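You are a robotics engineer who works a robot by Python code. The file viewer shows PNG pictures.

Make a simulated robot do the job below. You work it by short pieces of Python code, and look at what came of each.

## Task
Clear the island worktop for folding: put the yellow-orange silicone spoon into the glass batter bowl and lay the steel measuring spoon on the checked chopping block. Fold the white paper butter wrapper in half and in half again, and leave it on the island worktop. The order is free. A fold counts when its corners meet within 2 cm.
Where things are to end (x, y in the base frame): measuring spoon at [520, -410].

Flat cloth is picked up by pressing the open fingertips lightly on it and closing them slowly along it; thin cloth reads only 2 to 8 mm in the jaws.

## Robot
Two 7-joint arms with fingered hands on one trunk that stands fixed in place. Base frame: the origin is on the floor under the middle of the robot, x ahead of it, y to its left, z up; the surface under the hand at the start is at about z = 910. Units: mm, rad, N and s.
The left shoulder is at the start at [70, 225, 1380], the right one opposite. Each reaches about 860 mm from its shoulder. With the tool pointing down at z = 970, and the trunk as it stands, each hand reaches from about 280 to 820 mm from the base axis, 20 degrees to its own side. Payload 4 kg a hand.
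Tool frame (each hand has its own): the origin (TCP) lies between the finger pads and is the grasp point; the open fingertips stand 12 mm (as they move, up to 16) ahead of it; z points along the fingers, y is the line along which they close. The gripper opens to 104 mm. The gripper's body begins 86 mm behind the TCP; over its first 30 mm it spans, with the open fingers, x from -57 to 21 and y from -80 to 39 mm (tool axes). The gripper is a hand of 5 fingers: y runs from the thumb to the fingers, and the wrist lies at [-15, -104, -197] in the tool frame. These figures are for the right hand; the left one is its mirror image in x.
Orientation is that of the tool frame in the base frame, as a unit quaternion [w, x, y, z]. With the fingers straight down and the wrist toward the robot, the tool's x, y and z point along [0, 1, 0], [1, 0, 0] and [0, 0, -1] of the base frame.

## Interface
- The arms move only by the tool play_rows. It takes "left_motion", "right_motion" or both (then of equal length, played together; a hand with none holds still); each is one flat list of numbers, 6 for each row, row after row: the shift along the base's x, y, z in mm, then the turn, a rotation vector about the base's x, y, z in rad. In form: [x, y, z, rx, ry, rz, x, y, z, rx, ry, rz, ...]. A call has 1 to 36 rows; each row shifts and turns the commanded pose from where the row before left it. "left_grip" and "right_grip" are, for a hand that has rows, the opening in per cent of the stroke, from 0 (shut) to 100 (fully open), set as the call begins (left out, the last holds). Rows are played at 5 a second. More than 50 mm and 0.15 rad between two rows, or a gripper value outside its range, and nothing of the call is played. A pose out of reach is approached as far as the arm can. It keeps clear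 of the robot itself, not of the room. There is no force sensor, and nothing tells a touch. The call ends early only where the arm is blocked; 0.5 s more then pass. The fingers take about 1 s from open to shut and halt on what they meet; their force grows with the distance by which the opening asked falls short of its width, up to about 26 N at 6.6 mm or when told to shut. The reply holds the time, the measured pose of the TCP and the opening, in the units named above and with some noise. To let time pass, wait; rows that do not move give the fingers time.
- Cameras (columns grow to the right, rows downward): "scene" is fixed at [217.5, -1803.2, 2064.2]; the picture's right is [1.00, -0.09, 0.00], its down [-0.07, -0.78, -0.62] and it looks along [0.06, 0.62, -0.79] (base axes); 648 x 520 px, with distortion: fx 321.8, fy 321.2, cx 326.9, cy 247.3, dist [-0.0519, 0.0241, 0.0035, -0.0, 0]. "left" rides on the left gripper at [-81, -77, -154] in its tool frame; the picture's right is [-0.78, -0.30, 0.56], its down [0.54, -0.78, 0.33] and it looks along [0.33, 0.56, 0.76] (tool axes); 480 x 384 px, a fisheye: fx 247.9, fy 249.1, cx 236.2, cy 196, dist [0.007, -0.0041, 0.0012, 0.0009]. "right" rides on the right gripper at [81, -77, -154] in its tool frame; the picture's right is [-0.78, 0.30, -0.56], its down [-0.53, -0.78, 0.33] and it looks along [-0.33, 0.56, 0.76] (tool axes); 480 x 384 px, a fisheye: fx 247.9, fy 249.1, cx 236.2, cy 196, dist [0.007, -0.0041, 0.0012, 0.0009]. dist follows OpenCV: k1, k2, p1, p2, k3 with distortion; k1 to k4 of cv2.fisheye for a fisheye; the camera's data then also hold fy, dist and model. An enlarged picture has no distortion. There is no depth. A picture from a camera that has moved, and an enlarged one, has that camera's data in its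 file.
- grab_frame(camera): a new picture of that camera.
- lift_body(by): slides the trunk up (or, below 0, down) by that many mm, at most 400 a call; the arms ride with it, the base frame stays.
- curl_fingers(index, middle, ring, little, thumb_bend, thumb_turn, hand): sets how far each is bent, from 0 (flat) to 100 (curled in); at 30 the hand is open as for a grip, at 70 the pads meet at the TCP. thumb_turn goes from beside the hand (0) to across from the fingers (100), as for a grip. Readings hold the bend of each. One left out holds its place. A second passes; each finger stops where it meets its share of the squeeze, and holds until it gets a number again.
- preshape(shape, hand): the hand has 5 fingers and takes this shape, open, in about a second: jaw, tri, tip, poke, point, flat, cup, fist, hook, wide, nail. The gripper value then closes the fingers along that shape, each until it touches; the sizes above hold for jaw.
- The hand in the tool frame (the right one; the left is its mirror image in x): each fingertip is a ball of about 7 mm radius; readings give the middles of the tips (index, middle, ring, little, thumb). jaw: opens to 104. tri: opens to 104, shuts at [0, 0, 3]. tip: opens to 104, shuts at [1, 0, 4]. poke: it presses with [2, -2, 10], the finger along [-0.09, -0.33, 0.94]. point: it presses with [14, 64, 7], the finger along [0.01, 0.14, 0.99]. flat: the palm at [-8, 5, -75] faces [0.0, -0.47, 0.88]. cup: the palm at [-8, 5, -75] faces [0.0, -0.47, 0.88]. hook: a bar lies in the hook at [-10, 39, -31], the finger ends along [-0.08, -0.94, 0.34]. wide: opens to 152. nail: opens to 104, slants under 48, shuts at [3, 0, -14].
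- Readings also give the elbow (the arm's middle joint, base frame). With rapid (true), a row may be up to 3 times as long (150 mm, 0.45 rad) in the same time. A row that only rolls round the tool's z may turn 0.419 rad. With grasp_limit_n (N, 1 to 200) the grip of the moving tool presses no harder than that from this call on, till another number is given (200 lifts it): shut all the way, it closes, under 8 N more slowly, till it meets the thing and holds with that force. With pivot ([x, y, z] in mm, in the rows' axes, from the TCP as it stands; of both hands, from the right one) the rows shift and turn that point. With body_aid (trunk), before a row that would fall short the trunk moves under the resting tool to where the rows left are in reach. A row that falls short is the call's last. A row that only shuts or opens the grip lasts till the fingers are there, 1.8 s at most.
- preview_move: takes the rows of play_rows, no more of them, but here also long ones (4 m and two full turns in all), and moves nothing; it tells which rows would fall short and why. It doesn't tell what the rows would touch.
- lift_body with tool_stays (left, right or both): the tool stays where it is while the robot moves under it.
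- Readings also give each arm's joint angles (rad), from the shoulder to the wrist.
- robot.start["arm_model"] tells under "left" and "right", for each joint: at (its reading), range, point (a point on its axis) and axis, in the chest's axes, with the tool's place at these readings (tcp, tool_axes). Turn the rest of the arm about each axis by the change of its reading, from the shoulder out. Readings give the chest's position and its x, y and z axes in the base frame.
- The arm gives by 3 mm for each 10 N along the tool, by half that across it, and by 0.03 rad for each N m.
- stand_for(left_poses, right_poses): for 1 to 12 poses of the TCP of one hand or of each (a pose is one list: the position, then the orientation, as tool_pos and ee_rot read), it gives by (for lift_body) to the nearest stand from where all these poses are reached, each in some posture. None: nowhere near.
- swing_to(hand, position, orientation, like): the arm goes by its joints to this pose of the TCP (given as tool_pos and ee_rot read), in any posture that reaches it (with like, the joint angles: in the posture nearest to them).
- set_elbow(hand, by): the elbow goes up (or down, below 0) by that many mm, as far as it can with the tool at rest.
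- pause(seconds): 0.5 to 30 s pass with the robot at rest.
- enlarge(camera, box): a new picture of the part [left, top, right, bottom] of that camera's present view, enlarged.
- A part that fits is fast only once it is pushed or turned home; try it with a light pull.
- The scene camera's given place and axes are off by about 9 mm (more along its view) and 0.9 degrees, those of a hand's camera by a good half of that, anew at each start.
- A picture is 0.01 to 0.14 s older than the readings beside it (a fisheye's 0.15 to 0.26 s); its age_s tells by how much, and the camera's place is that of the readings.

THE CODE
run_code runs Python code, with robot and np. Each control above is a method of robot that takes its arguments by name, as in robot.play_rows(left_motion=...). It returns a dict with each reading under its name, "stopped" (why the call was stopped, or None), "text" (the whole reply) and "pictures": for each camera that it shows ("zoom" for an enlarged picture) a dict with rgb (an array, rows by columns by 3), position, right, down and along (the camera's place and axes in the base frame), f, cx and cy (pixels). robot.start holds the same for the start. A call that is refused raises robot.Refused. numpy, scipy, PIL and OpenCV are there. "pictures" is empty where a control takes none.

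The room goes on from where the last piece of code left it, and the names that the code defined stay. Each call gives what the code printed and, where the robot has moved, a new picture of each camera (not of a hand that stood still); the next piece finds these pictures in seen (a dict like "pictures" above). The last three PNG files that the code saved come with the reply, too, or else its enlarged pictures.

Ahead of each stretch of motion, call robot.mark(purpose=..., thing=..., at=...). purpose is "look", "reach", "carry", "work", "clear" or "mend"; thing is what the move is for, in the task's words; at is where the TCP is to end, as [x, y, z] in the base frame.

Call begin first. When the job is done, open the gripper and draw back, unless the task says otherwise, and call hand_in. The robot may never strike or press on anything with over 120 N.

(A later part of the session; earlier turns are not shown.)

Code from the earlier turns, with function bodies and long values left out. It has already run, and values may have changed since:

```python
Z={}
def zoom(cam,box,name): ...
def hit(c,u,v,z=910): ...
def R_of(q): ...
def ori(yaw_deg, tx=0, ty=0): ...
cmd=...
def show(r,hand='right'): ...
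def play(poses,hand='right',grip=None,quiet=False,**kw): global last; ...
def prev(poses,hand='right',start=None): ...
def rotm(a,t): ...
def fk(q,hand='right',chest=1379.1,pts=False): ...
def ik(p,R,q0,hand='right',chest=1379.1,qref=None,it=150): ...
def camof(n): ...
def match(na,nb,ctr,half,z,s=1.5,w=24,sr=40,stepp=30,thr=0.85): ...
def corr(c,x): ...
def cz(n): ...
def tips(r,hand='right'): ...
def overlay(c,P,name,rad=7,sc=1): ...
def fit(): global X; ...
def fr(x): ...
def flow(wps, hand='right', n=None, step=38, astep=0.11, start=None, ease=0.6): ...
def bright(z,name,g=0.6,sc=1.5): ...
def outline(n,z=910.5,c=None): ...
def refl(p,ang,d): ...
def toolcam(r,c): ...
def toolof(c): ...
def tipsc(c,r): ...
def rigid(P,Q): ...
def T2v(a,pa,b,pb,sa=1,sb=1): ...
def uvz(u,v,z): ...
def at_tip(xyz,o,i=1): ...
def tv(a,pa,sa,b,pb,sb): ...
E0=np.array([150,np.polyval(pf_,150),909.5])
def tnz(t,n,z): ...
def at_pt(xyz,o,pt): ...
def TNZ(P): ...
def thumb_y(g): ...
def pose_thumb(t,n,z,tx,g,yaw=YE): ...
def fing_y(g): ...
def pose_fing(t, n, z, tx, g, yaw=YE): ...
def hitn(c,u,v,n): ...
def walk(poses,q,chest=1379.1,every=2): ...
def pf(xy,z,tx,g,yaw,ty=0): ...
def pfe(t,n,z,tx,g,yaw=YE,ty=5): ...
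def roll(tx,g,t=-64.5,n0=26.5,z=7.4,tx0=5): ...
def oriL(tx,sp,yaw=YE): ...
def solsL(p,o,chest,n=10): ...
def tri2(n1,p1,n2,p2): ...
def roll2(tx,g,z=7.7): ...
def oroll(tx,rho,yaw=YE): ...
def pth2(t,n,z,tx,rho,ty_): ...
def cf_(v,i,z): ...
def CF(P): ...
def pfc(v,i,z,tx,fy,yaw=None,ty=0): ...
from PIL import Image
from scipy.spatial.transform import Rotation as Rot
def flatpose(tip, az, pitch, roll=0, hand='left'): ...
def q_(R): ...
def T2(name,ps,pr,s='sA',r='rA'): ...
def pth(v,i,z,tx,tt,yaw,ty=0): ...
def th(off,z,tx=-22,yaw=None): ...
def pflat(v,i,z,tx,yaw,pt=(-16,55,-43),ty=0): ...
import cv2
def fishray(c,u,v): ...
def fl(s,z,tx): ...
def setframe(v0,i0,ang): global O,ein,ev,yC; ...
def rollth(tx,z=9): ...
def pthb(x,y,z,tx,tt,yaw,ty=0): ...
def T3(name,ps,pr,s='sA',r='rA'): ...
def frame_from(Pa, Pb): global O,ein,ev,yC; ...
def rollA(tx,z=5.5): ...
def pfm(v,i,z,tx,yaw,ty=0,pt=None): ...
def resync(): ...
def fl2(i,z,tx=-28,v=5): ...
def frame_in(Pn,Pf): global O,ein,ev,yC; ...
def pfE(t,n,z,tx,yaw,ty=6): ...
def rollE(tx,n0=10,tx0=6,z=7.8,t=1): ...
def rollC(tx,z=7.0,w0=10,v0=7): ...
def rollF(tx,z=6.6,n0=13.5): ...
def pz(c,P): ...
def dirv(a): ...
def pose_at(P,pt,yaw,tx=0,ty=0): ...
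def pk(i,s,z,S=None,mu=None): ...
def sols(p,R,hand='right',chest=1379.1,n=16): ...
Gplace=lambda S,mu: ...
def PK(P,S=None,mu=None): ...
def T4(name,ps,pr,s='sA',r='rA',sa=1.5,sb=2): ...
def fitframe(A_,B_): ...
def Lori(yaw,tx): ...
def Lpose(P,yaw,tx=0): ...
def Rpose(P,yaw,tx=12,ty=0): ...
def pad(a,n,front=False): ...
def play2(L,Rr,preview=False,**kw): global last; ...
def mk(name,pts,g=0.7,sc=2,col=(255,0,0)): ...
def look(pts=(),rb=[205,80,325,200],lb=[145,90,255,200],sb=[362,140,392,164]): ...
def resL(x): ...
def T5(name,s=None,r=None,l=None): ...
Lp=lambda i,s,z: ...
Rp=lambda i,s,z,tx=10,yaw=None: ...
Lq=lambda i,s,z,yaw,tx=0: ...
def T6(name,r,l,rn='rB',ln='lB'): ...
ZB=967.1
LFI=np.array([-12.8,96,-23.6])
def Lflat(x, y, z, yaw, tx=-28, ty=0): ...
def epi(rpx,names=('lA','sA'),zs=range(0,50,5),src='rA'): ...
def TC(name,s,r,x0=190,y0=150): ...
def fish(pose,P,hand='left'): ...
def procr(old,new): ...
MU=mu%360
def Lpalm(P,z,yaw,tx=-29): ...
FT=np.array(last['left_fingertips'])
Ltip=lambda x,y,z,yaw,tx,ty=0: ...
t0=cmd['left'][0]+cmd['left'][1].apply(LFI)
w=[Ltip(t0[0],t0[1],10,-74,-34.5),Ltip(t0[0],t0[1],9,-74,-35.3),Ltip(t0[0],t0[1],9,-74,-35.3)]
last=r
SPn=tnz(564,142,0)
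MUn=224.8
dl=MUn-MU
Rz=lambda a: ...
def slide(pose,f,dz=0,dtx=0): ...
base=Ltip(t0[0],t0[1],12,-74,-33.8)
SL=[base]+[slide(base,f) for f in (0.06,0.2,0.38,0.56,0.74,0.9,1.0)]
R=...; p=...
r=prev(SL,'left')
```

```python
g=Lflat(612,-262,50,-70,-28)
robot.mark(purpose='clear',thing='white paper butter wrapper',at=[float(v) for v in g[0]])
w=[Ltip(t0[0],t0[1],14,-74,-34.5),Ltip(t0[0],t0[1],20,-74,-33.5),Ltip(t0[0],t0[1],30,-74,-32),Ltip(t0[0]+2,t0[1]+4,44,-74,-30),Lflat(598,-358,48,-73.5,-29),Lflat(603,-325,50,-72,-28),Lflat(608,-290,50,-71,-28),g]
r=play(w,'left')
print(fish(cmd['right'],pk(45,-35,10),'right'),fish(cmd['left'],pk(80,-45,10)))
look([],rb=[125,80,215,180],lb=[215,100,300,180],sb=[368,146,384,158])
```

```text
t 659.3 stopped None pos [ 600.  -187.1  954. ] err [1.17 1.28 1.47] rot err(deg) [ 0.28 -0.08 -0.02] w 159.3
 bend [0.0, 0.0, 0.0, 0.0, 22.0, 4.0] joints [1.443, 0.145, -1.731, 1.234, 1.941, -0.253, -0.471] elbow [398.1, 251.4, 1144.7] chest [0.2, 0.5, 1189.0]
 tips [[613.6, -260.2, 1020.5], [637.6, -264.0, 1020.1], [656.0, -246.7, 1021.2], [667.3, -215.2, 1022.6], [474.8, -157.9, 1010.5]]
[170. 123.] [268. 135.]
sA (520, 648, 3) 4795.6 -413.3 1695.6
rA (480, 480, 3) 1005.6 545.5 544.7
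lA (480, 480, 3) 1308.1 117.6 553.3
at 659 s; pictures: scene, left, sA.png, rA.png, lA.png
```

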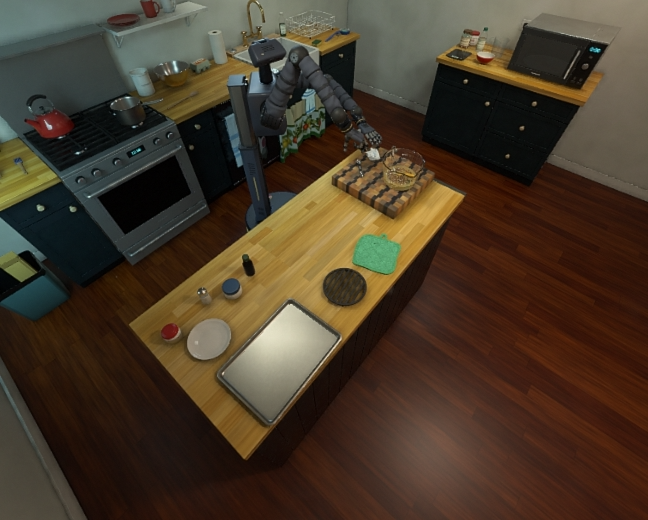

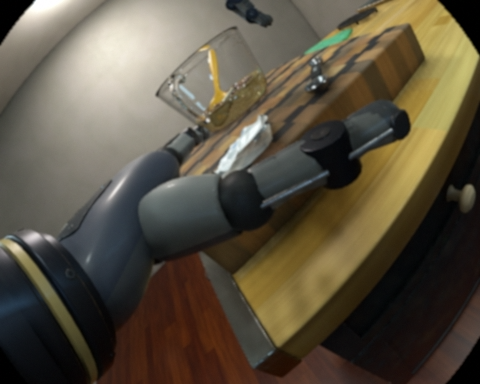

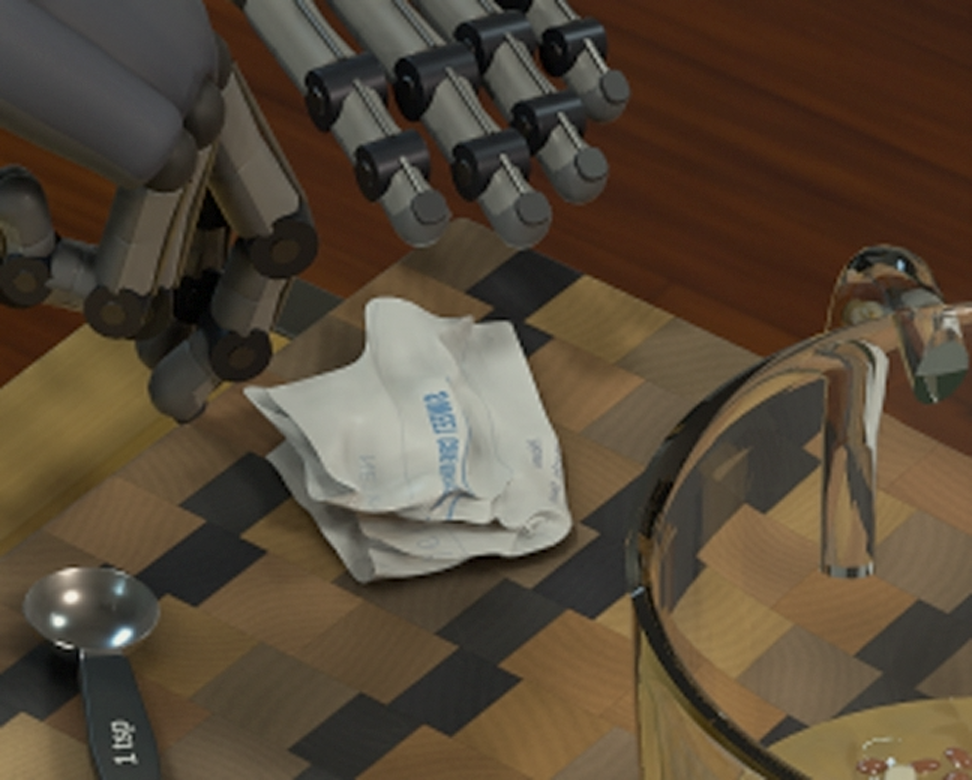

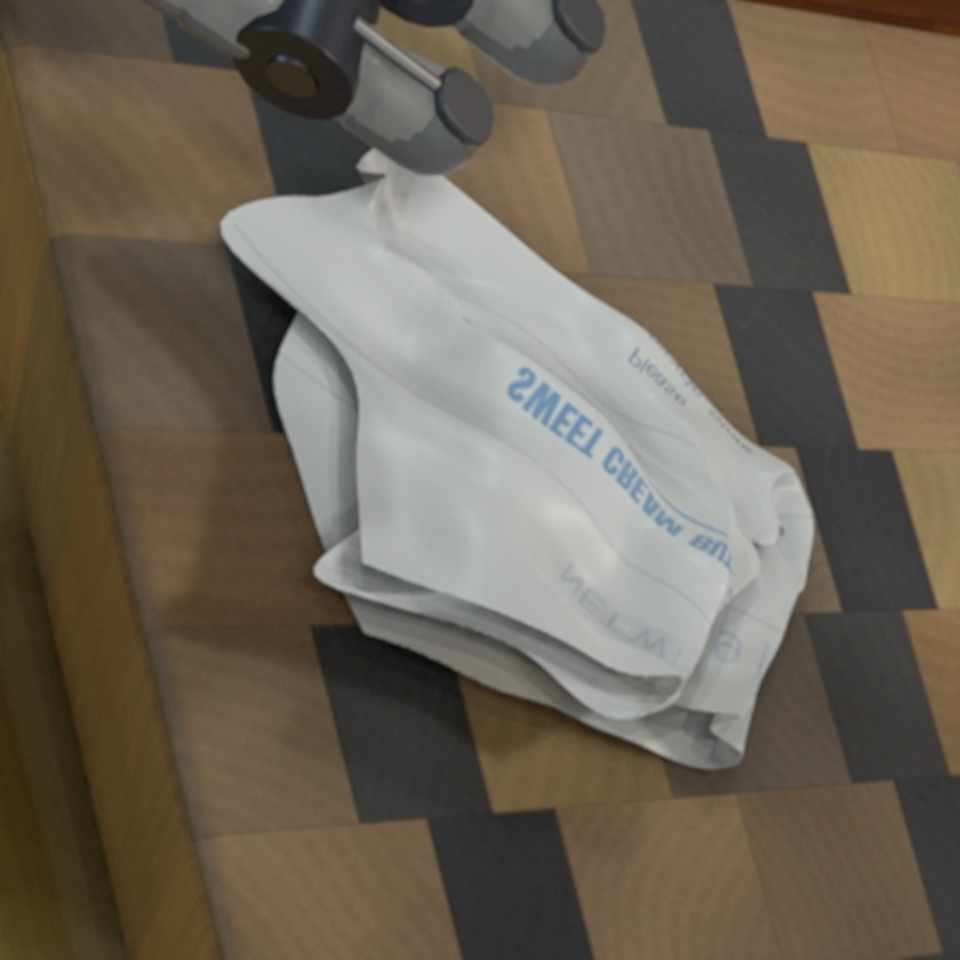

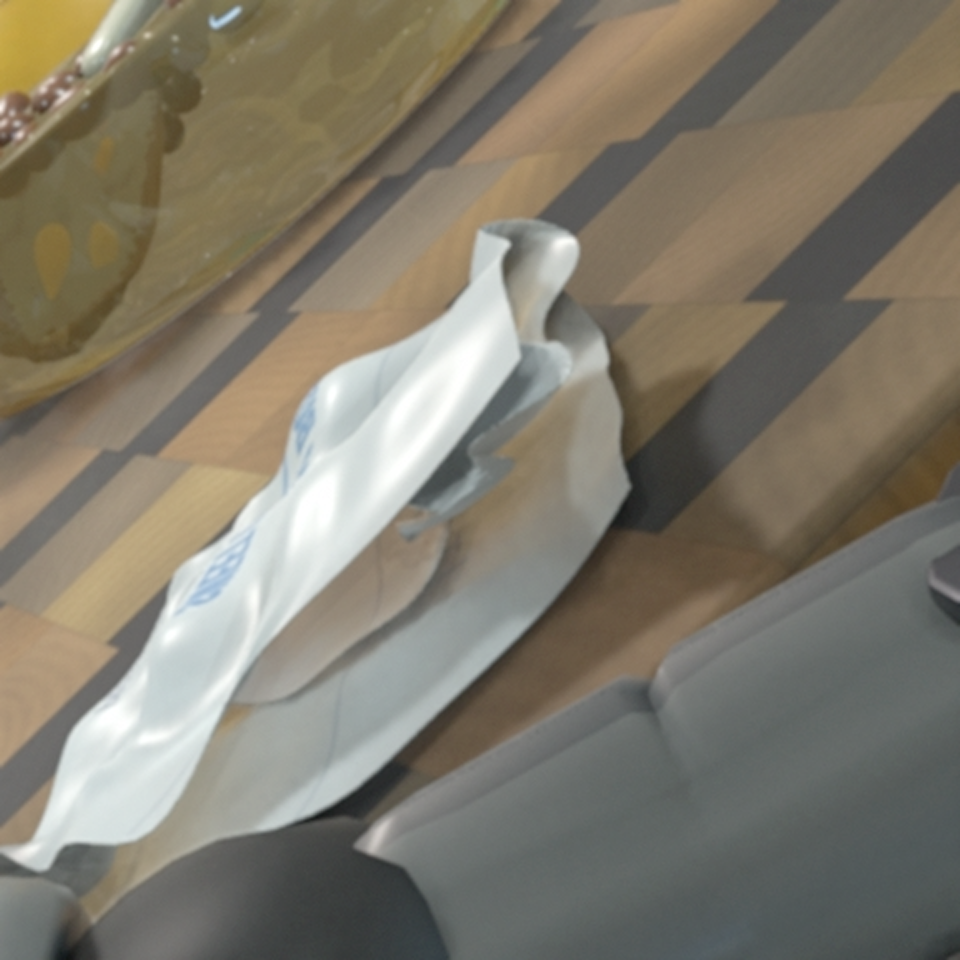

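```python
I_=T5('I',s=(266,456),r=(366,634),l=(630,487))
A_=T5('A',s=(244,391),r=(314,571),l=(568,350))
N_=T5('N',s=(268,394),r=(363,564),l=(520,357))
L_=T5('L',s=(368,303),r=(222,222))
c2_=T5('c2',s=(362,583),r=(725,768))
print('N-I',np.linalg.norm(N_-I_),'A-I',np.linalg.norm(A_-I_))
zoom('left',[235,112,280,157],'lB'); bright(Z['lB'],'lB',0.9,2)
zoom('right',[140,118,180,158],'rB'); bright(Z['rB'],'rB',0.7,2)
```

```text
I [ 574.7 -288.2  969.7] pk [ 77.8 -42.7   2.6] [0.6 0.8 0.7]
A [ 568.8 -280.9  985.5] pk [ 82.1 -51.1  18.4] [0.7 1.  0.6]
N [ 574.1 -284.6  986.2] pk [ 77.7 -46.4  19.1] [0.2 0.5 0.3]
L [ 607.7 -243.4  983.2] pk [ 36.7 -80.3  16.1] [1.2 1.2]
c2 [ 590.1 -341.8  971. ] pk [73.2 12.8  3.9] [1. 1.]
N-I 16.90576273918631 A-I 18.438293354480553
lB (480, 480, 3) 1790.6 78.5 697.9
rB (480, 480, 3) 1790.6 826.5 685.3
at 659 s; pictures: lB.png, rB.png
```

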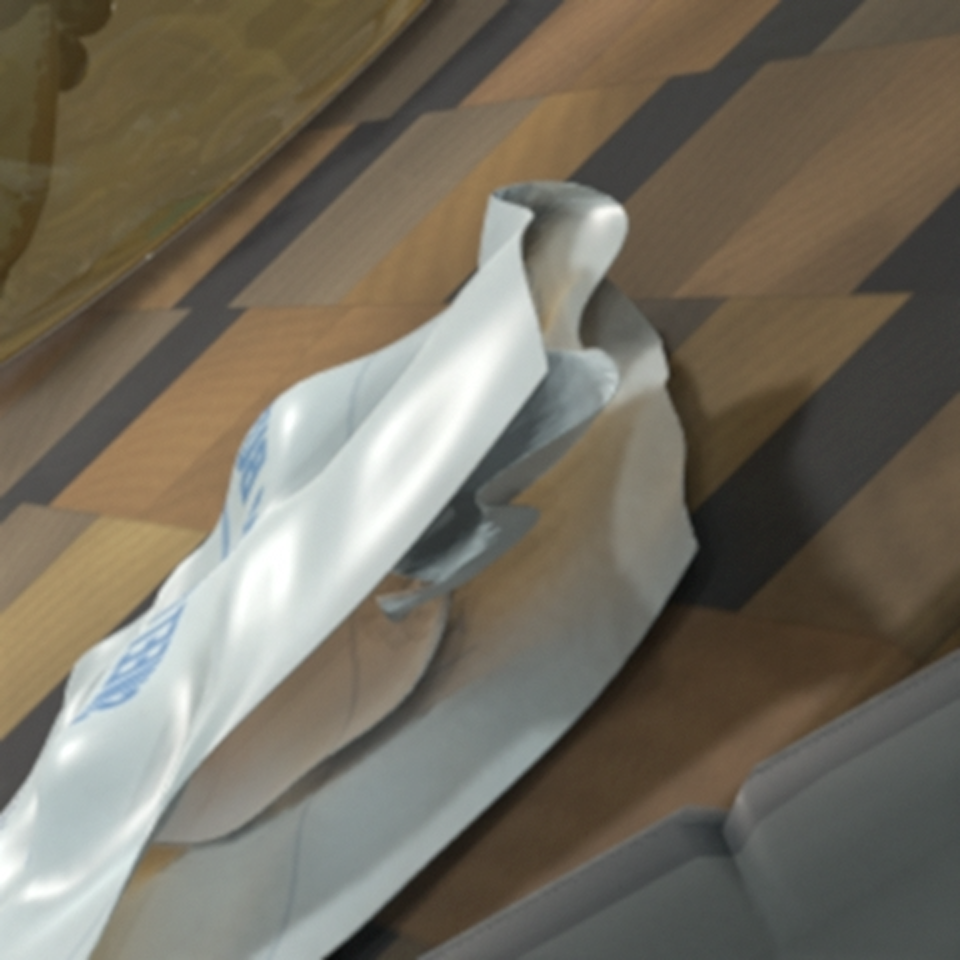

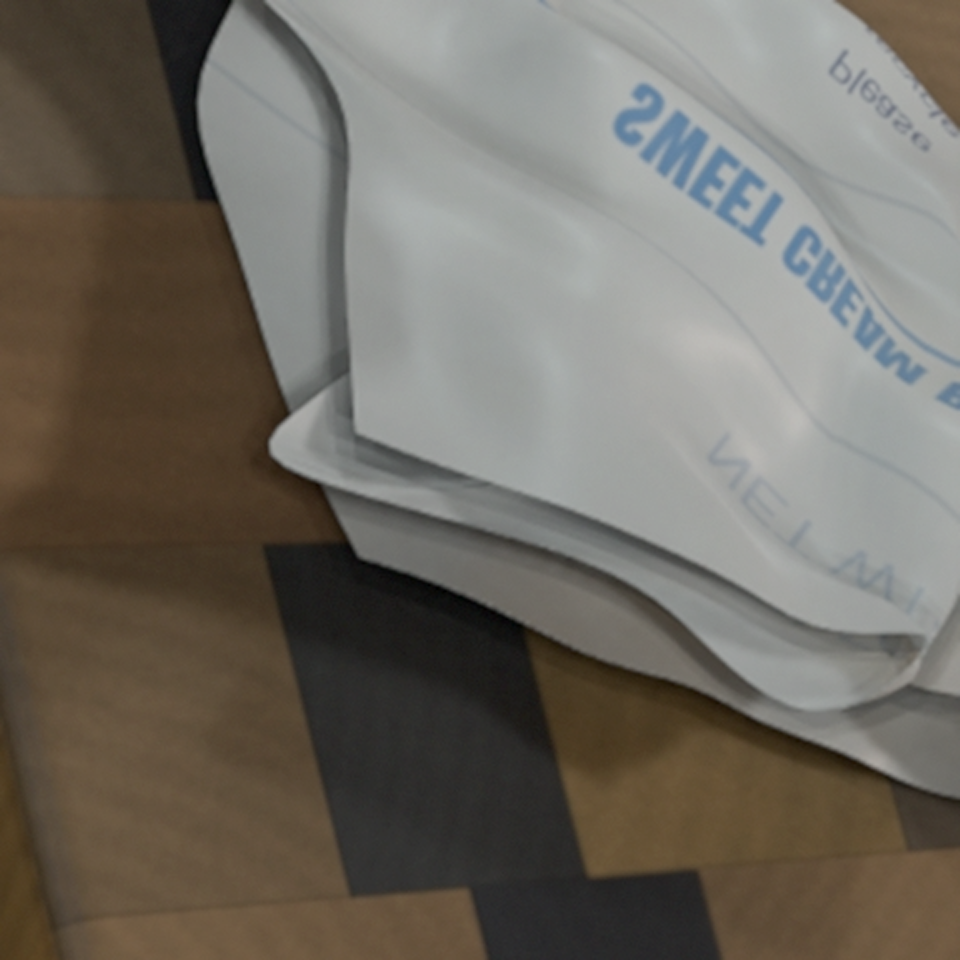

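```python
for nm,px in [('tab1',(538,512)),('tab2',(383,606)),('kink',(478,497)),('l3 edge',(445,600)),('l3 b',(230,835))]:
    for z in (4,7,10,13,16):
        P=hit(cz('lB'),px[0]/2,px[1]/2,ZB+z); print(nm,z,np.round(PK(P),1),'dI',round(np.linalg.norm(P-I_),1),'dN',round(np.linalg.norm(P-N_),1))
print(np.round(PK(cz('lB')['position'])))
```

```text
tab1 4 [ 65.9 -25.4   4. ] dI 21.0 dN 28.4
tab1 7 [ 68.3 -33.8   7. ] dI 13.7 dN 19.8
tab1 10 [ 70.7 -42.3  10. ] dI 10.2 dN 12.2
tab1 13 [ 73.1 -50.8  13. ] dI 13.9 dN 8.8
tab1 16 [ 75.5 -59.2  16. ] dI 21.4 dN 13.4
tab2 4 [ 51.9 -23.3   4. ] dI 32.4 dN 37.7
tab2 7 [ 54.8 -31.8   7. ] dI 25.8 dN 29.7
tab2 10 [ 57.7 -40.3  10. ] dI 21.5 dN 22.7
tab2 13 [ 60.6 -48.9  13. ] dI 21.0 dN 18.3
tab2 16 [ 63.5 -57.4  16. ] dI 24.5 dN 18.2
kink 4 [ 60.2 -15.2   4. ] dI 32.7 dN 38.8
kink 7 [ 62.8 -24.    7. ] dI 24.3 dN 29.5
kink 10 [ 65.4 -32.9  10. ] dI 17.5 dN 20.4
kink 13 [ 68.  -41.7  13. ] dI 14.3 dN 12.4
kink 16 [ 70.6 -50.5  16. ] dI 17.1 dN 8.7
l3 edge 4 [ 58.  -29.7   4. ] dI 23.8 dN 29.9
l3 edge 7 [ 60.6 -38.    7. ] dI 18.3 dN 22.5
l3 edge 10 [ 63.3 -46.3  10. ] dI 16.6 dN 17.0
l3 edge 13 [ 66.  -54.6  13. ] dI 19.7 dN 15.5
l3 edge 16 [ 68.6 -62.9  16. ] dI 25.9 dN 19.1
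l3 b 4 [ 40.  -44.8   4. ] dI 37.8 dN 40.6
l3 b 7 [ 43.3 -52.6   7. ] dI 36.1 dN 36.9
l3 b 10 [ 46.6 -60.4  10. ] dI 36.5 dN 35.2
l3 b 13 [ 49.9 -68.2  13. ] dI 39.1 dN 35.8
l3 b 16 [ 53.2 -75.9  16. ] dI 43.4 dN 38.5
[ 134. -266.   89.]
at 659 s; pictures: none, as the robot has not moved
```

```python
def avgzoom(cam,box,name,n=6):
    ims=[]
    for i in range(n):
        z=robot.enlarge(camera=cam,box=box)['pictures']['zoom']; ims.append(z['rgb'].astype(float))
    z=dict(z); z['rgb']=np.mean(ims,0); Z[name]=z; return z
def enh(name,crop,sc,out,clip=3.0):
    im=Z[name]['rgb'][crop[1]:crop[3],crop[0]:crop[2]]
    im=cv2.resize(im.astype('float32'),None,fx=sc,fy=sc,interpolation=cv2.INTER_CUBIC)
    im=im+1.0*(im-cv2.GaussianBlur(im,(0,0),sc*1.5))
    lo,hi=np.percentile(im,1),np.percentile(im,99.5); im=np.clip((im-lo)/(hi-lo),0,1)**0.85
    Image.fromarray((255*im).astype('uint8')).save(out+'.png')
z=avgzoom('left',[243,122,273,152],'lB'); print(z['f'],z['cx'],z['cy'])
enh('lB',(130,130,370,370),4,'lC')
```

```text
1790.6 77.2 675.5
at 659 s; pictures: lC.png
```

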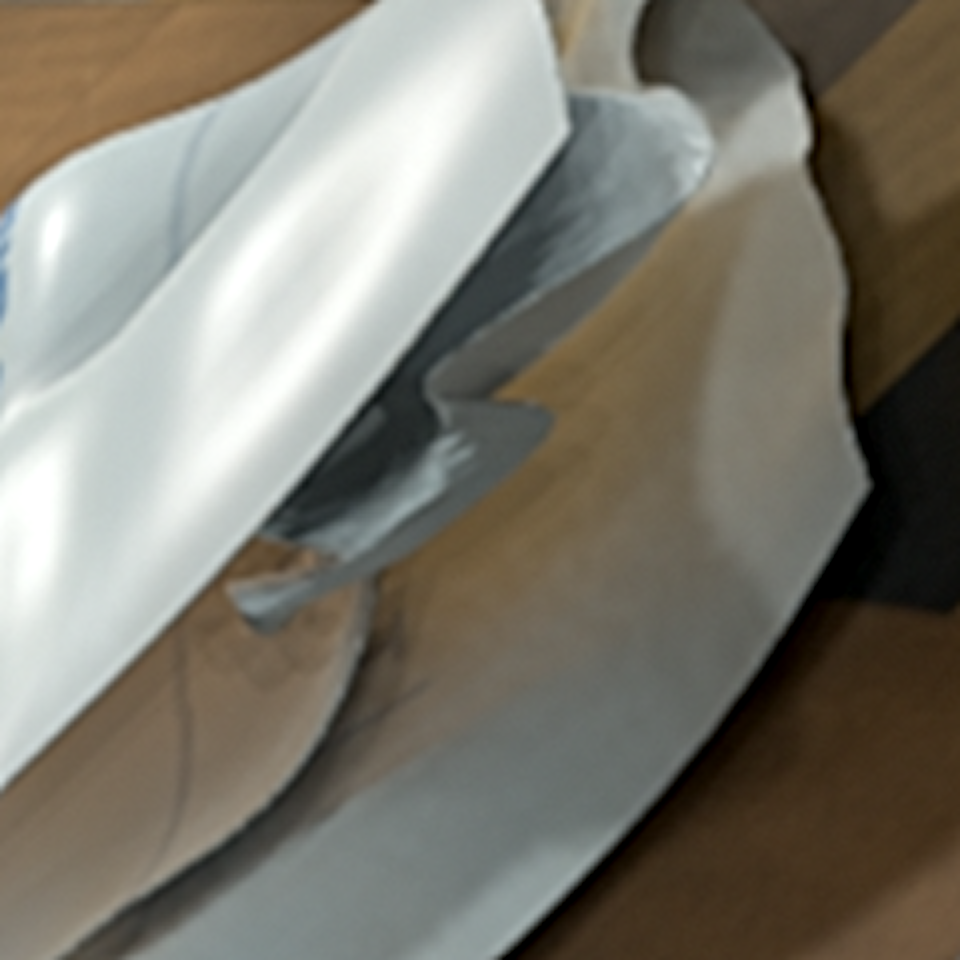

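```python
qn=np.array(last['right_joint angles']); ch=last['chest position'][2]; print(qn,ch)
def campose(C,yaw,tx,ty=0):
    R=ori(yaw,tx,ty); return (np.array(C,float)-R.apply([81,-77,-154]),R)
tgt=pk(65,-36,9)
for az,d,h,yaw,tx in [(191,210,65,5,-55),(191,210,65,-10,-55),(180,210,60,-10,-55),(180,210,60,-20,-55),(205,210,65,10,-55),(170,200,55,-25,-60)]:
    C=tgt+d*dirv(az); C[2]=ZB+h; ps=campose(C,yaw,tx)
    q,e=ik(ps[0],ps[1],qn,'right',ch)
    print((az,d,h,yaw,tx),'TCP',np.round(ps[0]-[0,0,ZB]),'thumb',np.round(ps[0]+ps[1].apply([0,-20,3])-[0,0,ZB]),'px',fish(ps,tgt,'right'),'q',np.round(q,2),round(e,1),np.round(fk(q,'right',ch,True)[2][3]))
    for s in sols(ps[0],ps[1],'right',ch,10): print('      ',np.round(s,2),np.round(fk(s,'right',ch,True)[2][3]))
Pp=tnz(546,92,0); Pp[2]=ZB+6
for yaw,tx in [(-45,-55),(-30,-55),(-15,-55)]:
    q,e=ik(Pp,ori(yaw,tx),qn,'right',ch); print('pinch',yaw,tx,np.round(q,2),round(e,1),np.round(fk(q,'right',ch,True)[2][3]))
    for s in sols(Pp,ori(yaw,tx),'right',ch,10): print('      ',np.round(s,2),np.round(fk(s,'right',ch,True)[2][3]))
```

```text
[ 2.68 -0.03  2.51  1.99 -1.95 -0.59 -1.47] 1189.0
(191, 210, 65, 5, -55) TCP [ 559. -398.   40.] thumb [ 550. -399.   22.] px [107. 193.] q [ 2.04  0.23  2.57  2.02 -0.5  -1.76 -2.77] 7.5 [ 362. -310. 1319.]
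       [-0.26  0.9   0.21  2.02  0.16 -0.2   0.76] [  37. -487.  990.]
       [-0.31  1.05  0.15  2.02 -0.47 -0.23  1.5 ] [  40. -512. 1029.]
       [-0.68  1.86 -0.04  2.02  2.11  0.92 -0.46] [ 144. -541. 1250.]
       [ 0.47  1.55 -0.98  2.02  2.1   0.64 -0.69] [  90. -554. 1173.]
       [-0.02  0.36  0.48  2.02  1.04 -0.64 -0.54] [  82. -348.  883.]
       [ 0.15  0.1   0.65  2.02 -2.11  0.91  2.37] [ 133. -271.  868.]
(191, 210, 65, -10, -55) TCP [ 536. -442.   40.] thumb [ 527. -440.   22.] px [ 53. 160.] q [ 2.04  0.21  2.57  2.12 -0.24 -1.75 -2.75] 4.6 [ 364. -303. 1319.]
       [-0.28  0.69  0.34  2.12 -0.   -0.42  0.74] [  19. -440.  943.]
       [-0.11  1.63 -0.49  2.12 -0.79 -0.94  2.28] [  88. -555. 1196.]
       [ 0.32  1.6  -0.9   2.12  2.36  0.92 -0.89] [  83. -555. 1189.]
       [-0.2   0.52  0.4   2.12 -2.83  0.45 -2.86] [  32. -396.  909.]
       [ 0.34 -0.2   0.92  2.12 -2.36  1.04  2.21] [ 190. -176.  885.]
       [-0.21  0.55  0.39  2.12  0.25 -0.44  0.37] [  29. -405.  915.]
(180, 210, 60, -10, -55) TCP [ 532. -402.   35.] thumb [ 523. -400.   17.] px [ 95. 179.] q [ 1.96  0.01  2.57  2.2  -0.04 -1.81 -2.63] 5.3 [ 382. -239. 1298.]
       [-0.25  0.62  0.25  2.2  -0.12 -0.5   0.76] [  21. -419.  926.]
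       [-0.35  0.97  0.11  2.19 -0.54 -0.63  1.44] [  26. -498. 1008.]
       [-0.8   2.   -0.03  2.2   2.46  1.32 -0.64] [ 183. -525. 1271.]
       [ 0.43  1.52 -1.    2.2   2.41  1.   -1.03] [  93. -554. 1164.]
       [-0.16  0.35  0.37  2.2  -2.86  0.52 -2.99] [  40. -345.  883.]
       [ 0.34 -0.35  0.91  2.2  -2.41  1.04  2.14] [ 187. -126.  896.]
       [-0.19  0.43  0.33  2.2   0.16 -0.5   0.33] [  32. -369.  894.]
(180, 210, 60, -20, -55) TCP [ 511. -427.   35.] thumb [ 502. -424.   17.] px [ 59. 157.] q [ 1.93 -0.04  2.57  2.25  0.16 -1.77 -2.56] 3.8 [ 384. -221. 1291.]
       [-0.27  0.5   0.29  2.25 -0.29 -0.62  0.78] [  13. -389.  908.]
       [-0.38  0.89  0.14  2.25 -0.57 -0.8   1.38] [  13. -484.  992.]
       [-0.81  1.99 -0.03  2.25  2.59  1.48 -0.71] [ 181. -526. 1268.]
       [ 0.42  1.53 -1.02  2.25  2.49  1.21 -1.1 ] [  92. -554. 1165.]
       [-0.16  0.24  0.41  2.25  0.03 -0.58  0.25] [  36. -310.  871.]
(205, 210, 65, 10, -55) TCP [ 580. -431.   40.] thumb [ 571. -433.   22.] px [ 74. 173.] q [ 2.06  0.37  2.57  1.83 -0.7  -1.66 -2.75] 7.4 [ 345. -356. 1316.]
       [-0.22  1.08  0.14  1.83  0.24  0.02  0.85] [  56. -517. 1036.]
       [-0.74  1.73  0.13  1.83 -1.34 -0.68  2.92] [ 122. -550. 1217.]
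       [-0.71  1.84  0.    1.83  1.85  0.79 -0.17] [ 143. -543. 1244.]
       [ 0.47  1.53 -0.94  1.83  1.72  0.49 -0.28] [  93. -554. 1169.]
       [ 0.19  0.27  0.64  1.83  1.23 -0.92 -0.86] [ 146. -324.  883.]
       [ 0.01  0.56  0.44  1.83 -1.76  0.58  2.42] [  89. -406.  914.]
(170, 200, 55, -25, -60) TCP [ 513. -404.   45.] thumb [ 506. -401.   26.] px [ 67. 184.] q [ 1.84 -0.29  2.57  2.27  0.51 -1.7  -2.42] 1.9 [ 382. -140. 1259.]
       [-0.2   0.35  0.19  2.27 -0.58 -0.64  0.84] [  27. -342.  883.]
       [-0.25  0.8  -0.03  2.27 -0.76 -0.94  1.37] [  33. -461.  961.]
       [-1.01  2.22  0.11  2.27  2.76  1.8  -0.62] [ 251. -487. 1278.]
       [ 0.33  1.36 -0.9   2.27  2.43  1.39 -1.26] [ 109. -545. 1115.]
       [-0.1  -0.    0.38  2.27 -0.14 -0.49  0.15] [  56. -231.  859.]
pinch -45 -55 [ 2.06 -0.4   2.57  2.21  1.99 -1.52 -3.  ] 522.7 [ 349. -106. 1319.]
       [ 0.48  0.25 -0.76  1.77 -1.09 -1.62  1.21] [ 232. -293.  909.]
       [ 0.21 -0.26 -0.24  1.77 -1.54 -1.03  1.06] [ 155. -137.  882.]
pinch -30 -55 [ 2.11 -0.4   2.57  2.41  2.05 -1.54 -3.  ] 606.8 [ 342. -106. 1333.]
       [ 0.34  0.35 -0.66  1.94 -0.98 -1.32  1.18] [ 190. -326.  898.]
       [ 0.1  -0.23 -0.15  1.94 -1.23 -0.72  0.83] [ 121. -147.  872.]
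pinch -15 -55 [ 1.97 -0.4   2.57  2.21  0.73 -1.43 -2.62] 249.8 [ 361. -106. 1292.]
       [ 0.2   0.41 -0.48  2.04 -0.81 -0.96  1.09] [ 148. -350.  893.]
       [ 0.05 -0.34  0.09  2.04 -0.41 -0.43  0.02] [ 106. -115.  879.]
at 659 s; pictures: none, as the robot has not moved
```

```python
for ch2 in (1190,1290,1380):
    print('chest',ch2)
    q=np.array([0.1,0.6,0.1,1.9,-0.2,-0.3,0.8])
    C=tgt+200*dirv(191); C[2]=ZB+62
    seq=[('view',campose(C,15,-55)),('pre',(tnz(540,40,ZB+10),ori(-35,-55))),('pinch',(Pp,ori(-35,-55))),('up',(tnz(500,110,ZB+90),ori(-35,-55))),('mid',(tnz(280,110,ZB+90),ori(-45,-50))),('place',(tnz(60,130,935),ori(-50,-42))),('press',pose_at(tnz(60,160,914),[-8,5,-75],-50,-32))]
    for nm,(p,R) in seq:
        q,e=ik(p,R,q,'right',ch2); P=fk(q,'right',ch2,True)[2]
        print('  ',nm,np.round(q,2),round(e,1),'elbow',np.round(P[3]),'tn',np.round(TNZ(P[3])[:2]),'wrist',np.round(P[5]))
```

```text
chest 1190
   view [-0.14  1.05  0.02  1.93  0.03 -0.04  1.  ] 0.0 elbow [  66. -511. 1024.] tn [-38. -81.] wrist [ 368. -436. 1031.]
   pre [ 2.64 -0.12 -0.62  0.23 -0.15 -1.32  0.39] 133.9 elbow [ 213. -174. 1484.] tn [ 303. -217.] wrist [ 320. -108. 1768.]
   pinch [ 0.87  0.59 -1.33  1.89 -0.64 -1.83  1.55] 0.0 elbow [ 290. -393. 1010.] tn [204.  -7.] wrist [ 412. -108. 1001.]
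   up [ 2.71 -0.05 -0.81  0.08  0.03 -1.08  0.32] 188.3 elbow [ 195. -193. 1495.] tn [ 277. -216.] wrist [ 321. -174. 1778.]
   mid [ 2.88  0.09 -0.85  0.08 -0.01 -1.23  0.11] 165.3 elbow [ 141. -240. 1513.] tn [ 206. -221.] wrist [ 216. -265. 1813.]
   place [ 2.97  0.31 -0.84  0.08 -0.06 -1.4  -0.15] 109.9 elbow [ 112. -312. 1506.] tn [ 135. -190.] wrist [ 160. -404. 1799.]
   press [ 2.94  0.4  -0.8   0.08 -0.09 -1.46 -0.13] 81.6 elbow [ 118. -339. 1497.] tn [ 120. -166.] wrist [ 171. -456. 1779.]
chest 1290
   view [-0.13  0.82 -0.04  1.72 -0.12  0.15  0.92] 0.0 elbow [  60. -465. 1063.] tn [ -10. -118.] wrist [ 368. -436. 1031.]
   pre [ 2.62 -0.19 -0.32  0.12 -0.42 -1.21  0.44] 48.2 elbow [ 213. -157. 1580.] tn [ 316. -229.] wrist [ 348.  -94. 1853.]
   pinch [ 2.97 -0.4  -0.68  0.03 -1.23  1.74 -3.  ] 1022.6 elbow [ 106.  -84. 1587.] tn [ 291. -356.] wrist [ 163.   32. 1870.]
   up [ 2.67 -0.07 -1.69  0.03 -2.22  1.13 -2.75] 122.7 elbow [ 221. -183. 1581.] tn [ 303. -205.] wrist [ 361. -172. 1858.]
   mid [ 2.86  0.09 -1.74  0.03 -2.23  1.3  -2.97] 93.6 elbow [ 163. -236. 1607.] tn [ 225. -208.] wrist [ 246. -274. 1904.]
   place [ 2.97  0.44 -1.8   0.23 -2.24  1.49 -2.96] 69.8 elbow [ 127. -348. 1592.] tn [ 120. -154.] wrist [ 191. -432. 1884.]
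   press [ 2.95  0.54 -1.84  0.23 -2.17  1.53 -3.  ] 49.4 elbow [ 129. -378. 1577.] tn [ 101. -131.] wrist [ 197. -492. 1858.]
chest 1380
   view [-0.08  0.64 -0.07  1.45 -0.21  0.37  0.82] 0.0 elbow [  69. -420. 1113.] tn [  28. -144.] wrist [ 368. -436. 1031.]
   pre [ 2.4  -0.18 -0.27  0.48 -0.51 -1.49  0.39] 0.0 elbow [ 275. -160. 1631.] tn [ 358. -184.] wrist [ 372.  -75. 1914.]
   pinch [ 0.47  0.37 -1.13  1.35 -1.02 -1.51  1.86] 0.0 elbow [ 219. -328. 1103.] tn [ 199. -104.] wrist [ 412. -108. 1001.]
   up [ 2.61 -0.08 -0.48  0.1  -0.24 -1.19  0.38] 45.0 elbow [ 221. -190. 1672.] tn [ 298. -200.] wrist [ 370. -162. 1943.]
   mid [ 2.75  0.14 -0.5   0.23 -0.27 -1.45  0.12] 19.0 elbow [ 179. -261. 1690.] tn [ 219. -179.] wrist [ 254. -277. 1991.]
   place [ 2.56  0.62 -0.42  0.96 -0.21 -1.88 -0.25] 0.0 elbow [ 204. -409. 1619.] tn [132. -56.] wrist [ 138. -441. 1921.]
   press [ 2.34  0.75 -0.34  1.05 -0.16 -1.94 -0.22] 0.0 elbow [ 234. -444. 1565.] tn [129. -10.] wrist [ 199. -497. 1869.]
at 659 s; pictures: none, as the robot has not moved
```

```python
print(E0)
tnb=lambda t,n,z: tnz(t,n,ZB-E0[2]+z)   # z over the block
for ch2 in (1290,1380,1430):
    print('chest',ch2)
    q=np.array([0.0,0.7,0.0,1.6,-0.2,0.2,0.8])
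    C=tgt+200*dirv(191); C[2]=ZB+62
    seq=[('view',campose(C,15,-55)),('pre',(tnb(525,45,10),ori(-30,-55))),('pinch',(tnb(540,92,6),ori(-30,-55))),('up',(tnb(500,110,70),ori(-30,-55))),('mid',(tnb(280,110,70),ori(-45,-50))),('place',(tnz(60,130,25),ori(-50,-42))),('press',pose_at(tnz(60,160,5),[-8,5,-75],-50,-32))]
    for nm,(p,R) in seq:
        q,e=ik(p,R,q,'right',ch2); P=fk(q,'right',ch2,True)[2]
        print('  ',nm,np.round(q,2),round(e,1),'elbow',np.round(P[3]),'tn',np.round(TNZ(P[3])[:2]),'wrist',np.round(P[5]))
```

```text
[ 150.   -541.75  909.5 ]
chest 1290
   view [-0.13  0.82 -0.04  1.72 -0.12  0.15  0.92] 0.0 elbow [  60. -465. 1063.] tn [ -10. -118.] wrist [ 368. -436. 1031.]
   pre [-0.06 -0.4   0.33  1.9  -0.31  0.13 -0.47] 154.9 elbow [  70. -102.  983.] tn [ 253. -369.] wrist [ 355. -223. 1003.]
   pinch [ 0.1  -0.4   0.43  1.78 -0.03  0.1  -0.71] 151.3 elbow [ 120. -104.  987.] tn [ 287. -332.] wrist [ 398. -240. 1008.]
   up [ 0.11 -0.4   0.39  2.   -0.39 -0.14 -0.33] 119.2 elbow [ 121. -103.  987.] tn [ 288. -332.] wrist [ 382. -247. 1074.]
   mid [-0.19 -0.4   0.48  2.34 -0.53 -0.44  0.21] 10.9 elbow [  29. -105.  985.] tn [ 222. -396.] wrist [ 262. -284. 1086.]
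   place [-0.54 -0.03  0.83  2.08 -0.09 -0.32  0.48] 0.0 elbow [ -89. -229. 1000.] tn [  50. -390.] wrist [ 138. -441. 1011.]
   press [-0.37  0.16  0.76  1.73 -0.07 -0.39  0.46] 0.0 elbow [ -33. -291.  983.] tn [  46. -307.] wrist [ 199. -497.  960.]
chest 1380
   view [-0.08  0.64 -0.08  1.45 -0.19  0.37  0.81] 0.0 elbow [  69. -421. 1114.] tn [  27. -143.] wrist [ 368. -436. 1031.]
   pre [-0.09 -0.4   0.26  1.56  0.32  0.4  -0.83] 73.7 elbow [  61. -101. 1074.] tn [ 247. -376.] wrist [ 354. -166.  995.]
   pinch [ 0.04 -0.4   0.24  1.42  0.6   0.44 -1.  ] 13.9 elbow [ 101. -100. 1075.] tn [ 276. -348.] wrist [ 399. -140.  998.]
   up [ 0.   -0.4   0.31  1.72  0.85  0.18 -1.32] 39.5 elbow [  89. -102. 1074.] tn [ 267. -356.] wrist [ 383. -200. 1062.]
   mid [-0.1  -0.4   0.73  2.11  0.56 -0.11 -0.94] 95.1 elbow [  53. -108. 1071.] tn [ 236. -376.] wrist [ 264. -333. 1109.]
   place [-0.39 -0.14  0.9   1.78  0.88 -0.08 -0.67] 0.0 elbow [ -43. -195. 1071.] tn [ 107. -382.] wrist [ 138. -441. 1011.]
   press [-0.14  0.02  0.95  1.39  0.79 -0.17 -0.69] 0.0 elbow [  36. -249. 1052.] tn [ 125. -288.] wrist [ 199. -497.  960.]
chest 1430
   view [-0.03  0.56 -0.09  1.26 -0.21  0.51  0.74] 0.0 elbow [  83. -398. 1149.] tn [  54. -150.] wrist [ 368. -436. 1031.]
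   pre [-0.05 -0.4   0.25  1.35  0.35  0.56 -0.75] 35.3 elbow [  73. -101. 1124.] tn [ 256. -368.] wrist [ 355. -135.  999.]
   pinch [ 0.09 -0.4   0.3   1.21  0.38  0.55 -0.76] 0.0 elbow [ 116. -102. 1127.] tn [ 286. -336.] wrist [ 399. -129. 1001.]
   up [ 0.   -0.4   0.32  1.55  0.52  0.3  -0.92] 13.9 elbow [  89. -102. 1124.] tn [ 267. -355.] wrist [ 383. -181. 1063.]
   mid [-0.2  -0.4   0.63  1.93  0.69  0.08 -0.95] 36.4 elbow [  25. -107. 1125.] tn [ 217. -397.] wrist [ 263. -304. 1090.]
   place [-0.46 -0.01  0.73  1.59  0.91  0.16 -0.58] 0.0 elbow [ -62. -233. 1127.] tn [  67. -368.] wrist [ 138. -441. 1011.]
   press [-0.21  0.18  0.7   1.15  0.91  0.1  -0.58] 0.0 elbow [  17. -296. 1112.] tn [  78. -268.] wrist [ 199. -497.  960.]
at 659 s; pictures: none, as the robot has not moved
```

```python
ch=1189.0
res=[]
for az in (180,190,200):
  for d in (220,260,300):
    for h in (70,85):
      for dy in (-10,5,20):
        for tx in (-42,-50):
            C=tgt+d*dirv(az); C[2]=ZB+h; ps=campose(C,az-180+dy,tx)
            q,e=ik(ps[0],ps[1],qn,'right',ch,it=60)
            th=ps[0]+ps[1].apply([0,-20,3])
            if e<1.0 and q[2]<2.566 or e<0.5: res.append((az,d,h,dy,tx,np.round(np.degrees(np.arctan2(h-9,d)),1),np.round(th-[0,0,ZB]).tolist(),np.round(TNZ(th)[:2]).tolist(),fish(ps,tgt,'right').tolist(),np.round(q,2).tolist()))
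for x in res: print(x)
```

```text
(180, 220, 70, -10, -42, np.float64(15.5), [500.0, -398.0, -9.0], [350.0, 144.0], [123.0, 138.0], [2.04, 0.03, 2.57, 2.25, -0.21, -1.6, -2.68])
(180, 220, 85, -10, -42, np.float64(19.1), [500.0, -398.0, 6.0], [350.0, 144.0], [114.0, 152.0], [2.09, 0.02, 2.55, 2.28, -0.24, -1.58, -2.68])
(180, 260, 70, -10, -42, np.float64(13.2), [460.0, -398.0, -9.0], [321.0, 116.0], [128.0, 129.0], [2.06, 0.14, 2.57, 2.35, -0.29, -1.72, -2.78])
(180, 260, 85, -10, -42, np.float64(16.3), [460.0, -398.0, 6.0], [321.0, 116.0], [121.0, 141.0], [2.11, 0.12, 2.54, 2.38, -0.31, -1.7, -2.77])
(180, 300, 70, -10, -42, np.float64(11.5), [420.0, -398.0, -9.0], [293.0, 88.0], [132.0, 122.0], [2.08, 0.28, 2.56, 2.44, -0.41, -1.83, -2.92])
(180, 300, 70, 5, -42, np.float64(11.5), [442.0, -360.0, -9.0], [335.0, 77.0], [185.0, 158.0], [2.12, 0.29, 2.56, 2.36, -0.67, -1.77, -3.0])
(180, 300, 70, 20, -42, np.float64(11.5), [455.0, -318.0, -9.0], [374.0, 56.0], [236.0, 196.0], [2.11, 0.23, 2.56, 2.28, -0.87, -1.76, -3.0])
(180, 300, 70, 20, -50, np.float64(11.5), [464.0, -315.0, 13.0], [383.0, 60.0], [218.0, 224.0], [2.08, 0.23, 2.57, 2.27, -0.84, -1.92, -3.0])
(180, 300, 85, -10, -42, np.float64(14.2), [420.0, -398.0, 6.0], [293.0, 88.0], [126.0, 133.0], [2.13, 0.25, 2.52, 2.47, -0.43, -1.81, -2.9])
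(180, 300, 85, -10, -50, np.float64(14.2), [429.0, -399.0, 28.0], [298.0, 95.0], [106.0, 163.0], [2.16, 0.34, 2.56, 2.46, -0.45, -1.92, -3.0])
(180, 300, 85, 5, -42, np.float64(14.2), [442.0, -360.0, 6.0], [335.0, 77.0], [178.0, 167.0], [2.19, 0.29, 2.54, 2.39, -0.7, -1.73, -3.0])
(180, 300, 85, 5, -50, np.float64(14.2), [452.0, -359.0, 28.0], [343.0, 83.0], [159.0, 197.0], [2.16, 0.29, 2.55, 2.38, -0.67, -1.89, -3.0])
(180, 300, 85, 20, -42, np.float64(14.2), [455.0, -318.0, 6.0], [374.0, 56.0], [228.0, 205.0], [2.18, 0.24, 2.55, 2.31, -0.91, -1.72, -3.0])
(180, 300, 85, 20, -50, np.float64(14.2), [464.0, -315.0, 28.0], [383.0, 60.0], [211.0, 233.0], [2.15, 0.24, 2.56, 2.3, -0.88, -1.88, -3.0])
(190, 220, 70, -10, -42, np.float64(15.5), [519.0, -412.0, -9.0], [354.0, 168.0], [123.0, 138.0], [2.11, 0.24, 2.57, 2.11, -0.54, -1.54, -2.8])
(190, 220, 85, -10, -42, np.float64(19.1), [519.0, -412.0, 6.0], [354.0, 168.0], [114.0, 152.0], [2.17, 0.24, 2.56, 2.13, -0.57, -1.5, -2.81])
(190, 260, 70, -10, -42, np.float64(13.2), [480.0, -419.0, -9.0], [321.0, 145.0], [128.0, 129.0], [2.18, 0.38, 2.55, 2.19, -0.66, -1.58, -2.93])
(190, 260, 85, -10, -42, np.float64(16.3), [480.0, -419.0, 6.0], [321.0, 145.0], [121.0, 141.0], [2.22, 0.35, 2.52, 2.21, -0.67, -1.56, -2.91])
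(190, 260, 85, -10, -50, np.float64(16.3), [489.0, -419.0, 28.0], [328.0, 152.0], [101.0, 171.0], [2.25, 0.43, 2.56, 2.21, -0.68, -1.66, -2.99])
(190, 300, 70, -10, -42, np.float64(11.5), [441.0, -425.0, -9.0], [288.0, 122.0], [132.0, 122.0], [2.21, 0.46, 2.48, 2.26, -0.77, -1.65, -3.0])
(190, 300, 70, -10, -50, np.float64(11.5), [450.0, -425.0, 13.0], [295.0, 129.0], [112.0, 152.0], [2.18, 0.47, 2.49, 2.25, -0.74, -1.81, -3.0])
(190, 300, 85, -10, -42, np.float64(14.2), [441.0, -425.0, 6.0], [288.0, 122.0], [126.0, 133.0], [2.28, 0.46, 2.45, 2.28, -0.79, -1.61, -3.0])
(190, 300, 85, -10, -50, np.float64(14.2), [450.0, -425.0, 28.0], [295.0, 129.0], [106.0, 163.0], [2.25, 0.47, 2.46, 2.28, -0.76, -1.77, -3.0])
(200, 260, 85, -10, -42, np.float64(16.3), [503.0, -435.0, 6.0], [326.0, 173.0], [121.0, 141.0], [2.33, 0.56, 2.55, 2.01, -0.99, -1.36, -2.93])
(200, 300, 70, -10, -42, np.float64(11.5), [466.0, -449.0, -9.0], [289.0, 157.0], [132.0, 122.0], [2.36, 0.68, 2.49, 2.04, -1.1, -1.38, -3.0])
(200, 300, 85, -10, -42, np.float64(14.2), [466.0, -449.0, 6.0], [289.0, 157.0], [126.0, 133.0], [2.45, 0.68, 2.47, 2.06, -1.12, -1.33, -3.0])
at 659 s; pictures: none, as the robot has not moved
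```

```python
C=tgt+285*dirv(182); C[2]=ZB+82; vp=campose(C,3,-47)
Wv=flow([(np.array([478,-380,1050]),ori(2,-22)),vp],'right',step=30,astep=0.12)
print(len(Wv),np.round(vp[0]-[0,0,ZB]))
for p,R in Wv[-4:]: print([np.round(p+R.apply(t)-[0,0,ZB]).tolist() for t in [(0,-22,3),(0,-45,-30),(8,20,4),(-50,20,-30)]])
r=prev(Wv)
```

```text
10 [ 473. -375.   33.]
[[459.0, -378.0, 48.0], [421.0, -380.0, 63.0], [494.0, -369.0, 71.0], [477.0, -427.0, 99.0]]
[[459.0, -377.0, 35.0], [421.0, -379.0, 45.0], [492.0, -367.0, 61.0], [473.0, -426.0, 87.0]]
[[460.0, -376.0, 23.0], [420.0, -378.0, 31.0], [490.0, -366.0, 52.0], [469.0, -426.0, 76.0]]
[[460.0, -375.0, 15.0], [420.0, -377.0, 21.0], [489.0, -366.0, 45.0], [467.0, -425.0, 68.0]]
every row is in reach
right fingertips at the last pose, as now bent (base frame): [[505.0, -364.0, 1030.0], [506.0, -382.0, 1030.0], [429.0, -402.0, 1033.0], [424.0, -414.0, 1037.0], [444.0, -376.0, 966.0]]
at 659 s; pictures: scene
```

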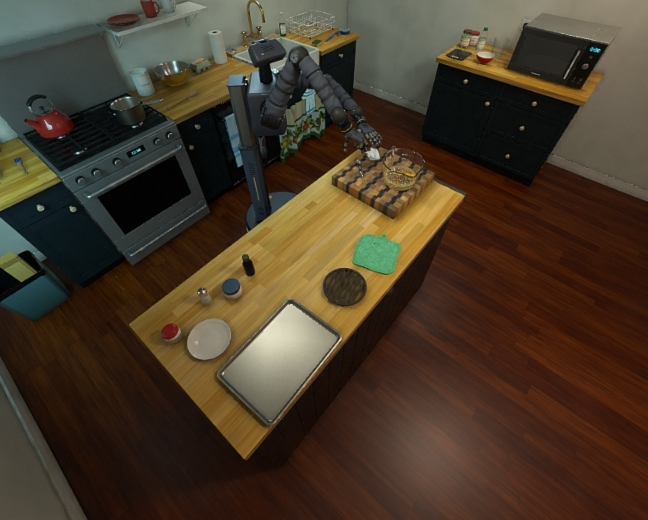

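```python
robot.mark(purpose='look',thing='white paper butter wrapper',at=[float(v) for v in vp[0]])
r=play(Wv,'right',grip=18,grasp_limit_n=200)
u,v=fish(cmd['right'],tgt,'right'); print(u,v)
z=avgzoom('right',[int(u-35),int(v-35),int(u+35),int(v+35)],'rB',4); print(z['f'],z['cx'],z['cy'])
enh('rB',(0,0,480,480),2,'rC')
```

```text
t 661.6 stopped None pos [ 473. -374. 1001.] err [0.12 0.56 0.61] rot err(deg) [0.23 0.18 0.11] w 19.2
 bend [63.0, 63.0, 95.0, 96.0, 63.0, 100.0] joints [2.159, 0.298, 2.552, 2.328, -0.644, -1.791, -2.965] elbow [340.1, -329.3, 1351.6] chest [-0.2, -0.4, 1191.4]
 tips [[487.0, -364.1, 1011.4], [487.6, -382.2, 1010.2], [428.4, -402.1, 1033.9], [424.8, -413.5, 1036.7], [463.2, -374.5, 986.3]]
152.0 177.0
1461.4 774.2 363.4
at 662 s; pictures: scene, right, rC.png
```

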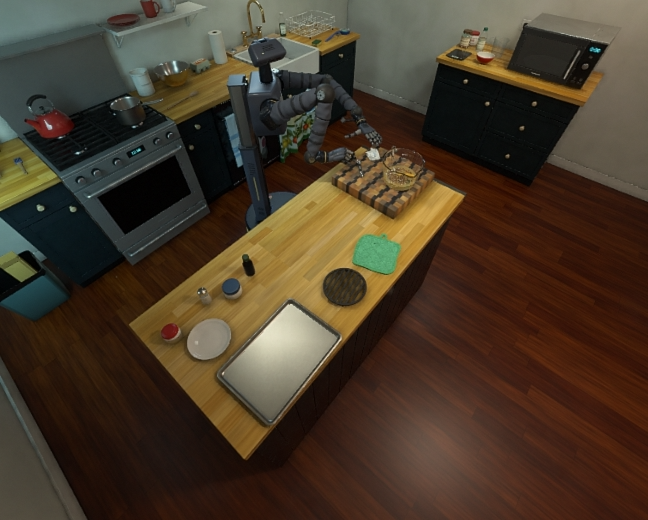

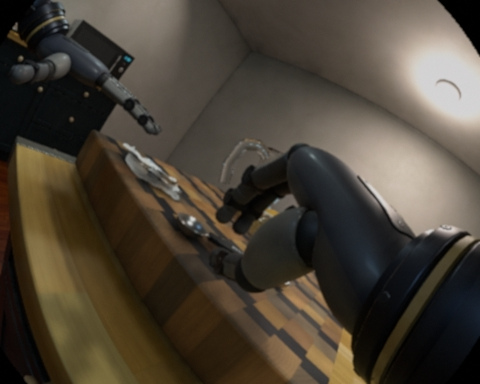

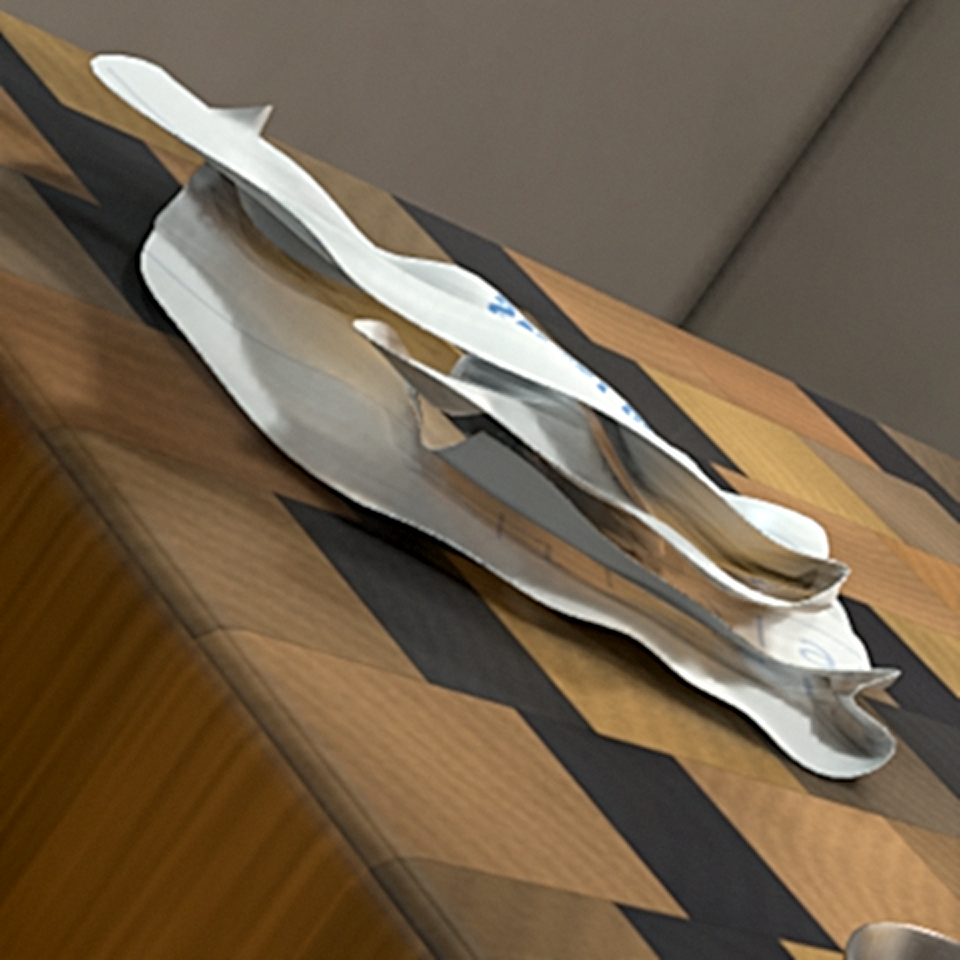

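```python
z=avgzoom('right',[134,158,164,188],'rB',8); print(z['f'],z['cx'],z['cy'])
enh('rB',(130,120,370,360),4,'rC')
im=np.array(Image.open('rC.png'))
def mkp(im,c,P,txt,col,x0=130,y0=120,sc=4):
    u,v=(pz(c,P)-[x0,y0])*sc; cv2.circle(im,(int(u),int(v)),3,col,-1); cv2.putText(im,txt,(int(u)+4,int(v)-4),0,0.45,col,1)
c=cz('rB')
for nm,P in [('I',I_),('N',N_),('A',A_)]: mkp(im,c,P,nm,(255,0,0))
for k,(px,col) in enumerate([((550,415),(0,200,0)),((228,590),(0,80,255)),((425,385),(255,0,255))]):
    for zz in (5,7,9,11,13,15):
        mkp(im,c,hit(cz('lB'),130+px[0]/4,130+px[1]/4,ZB+zz),str(zz),col)
Image.fromarray(im).save('rD.png')
```

```text
1790.6 902.5 415.0
at 662 s; pictures: rC.png, rD.png
```

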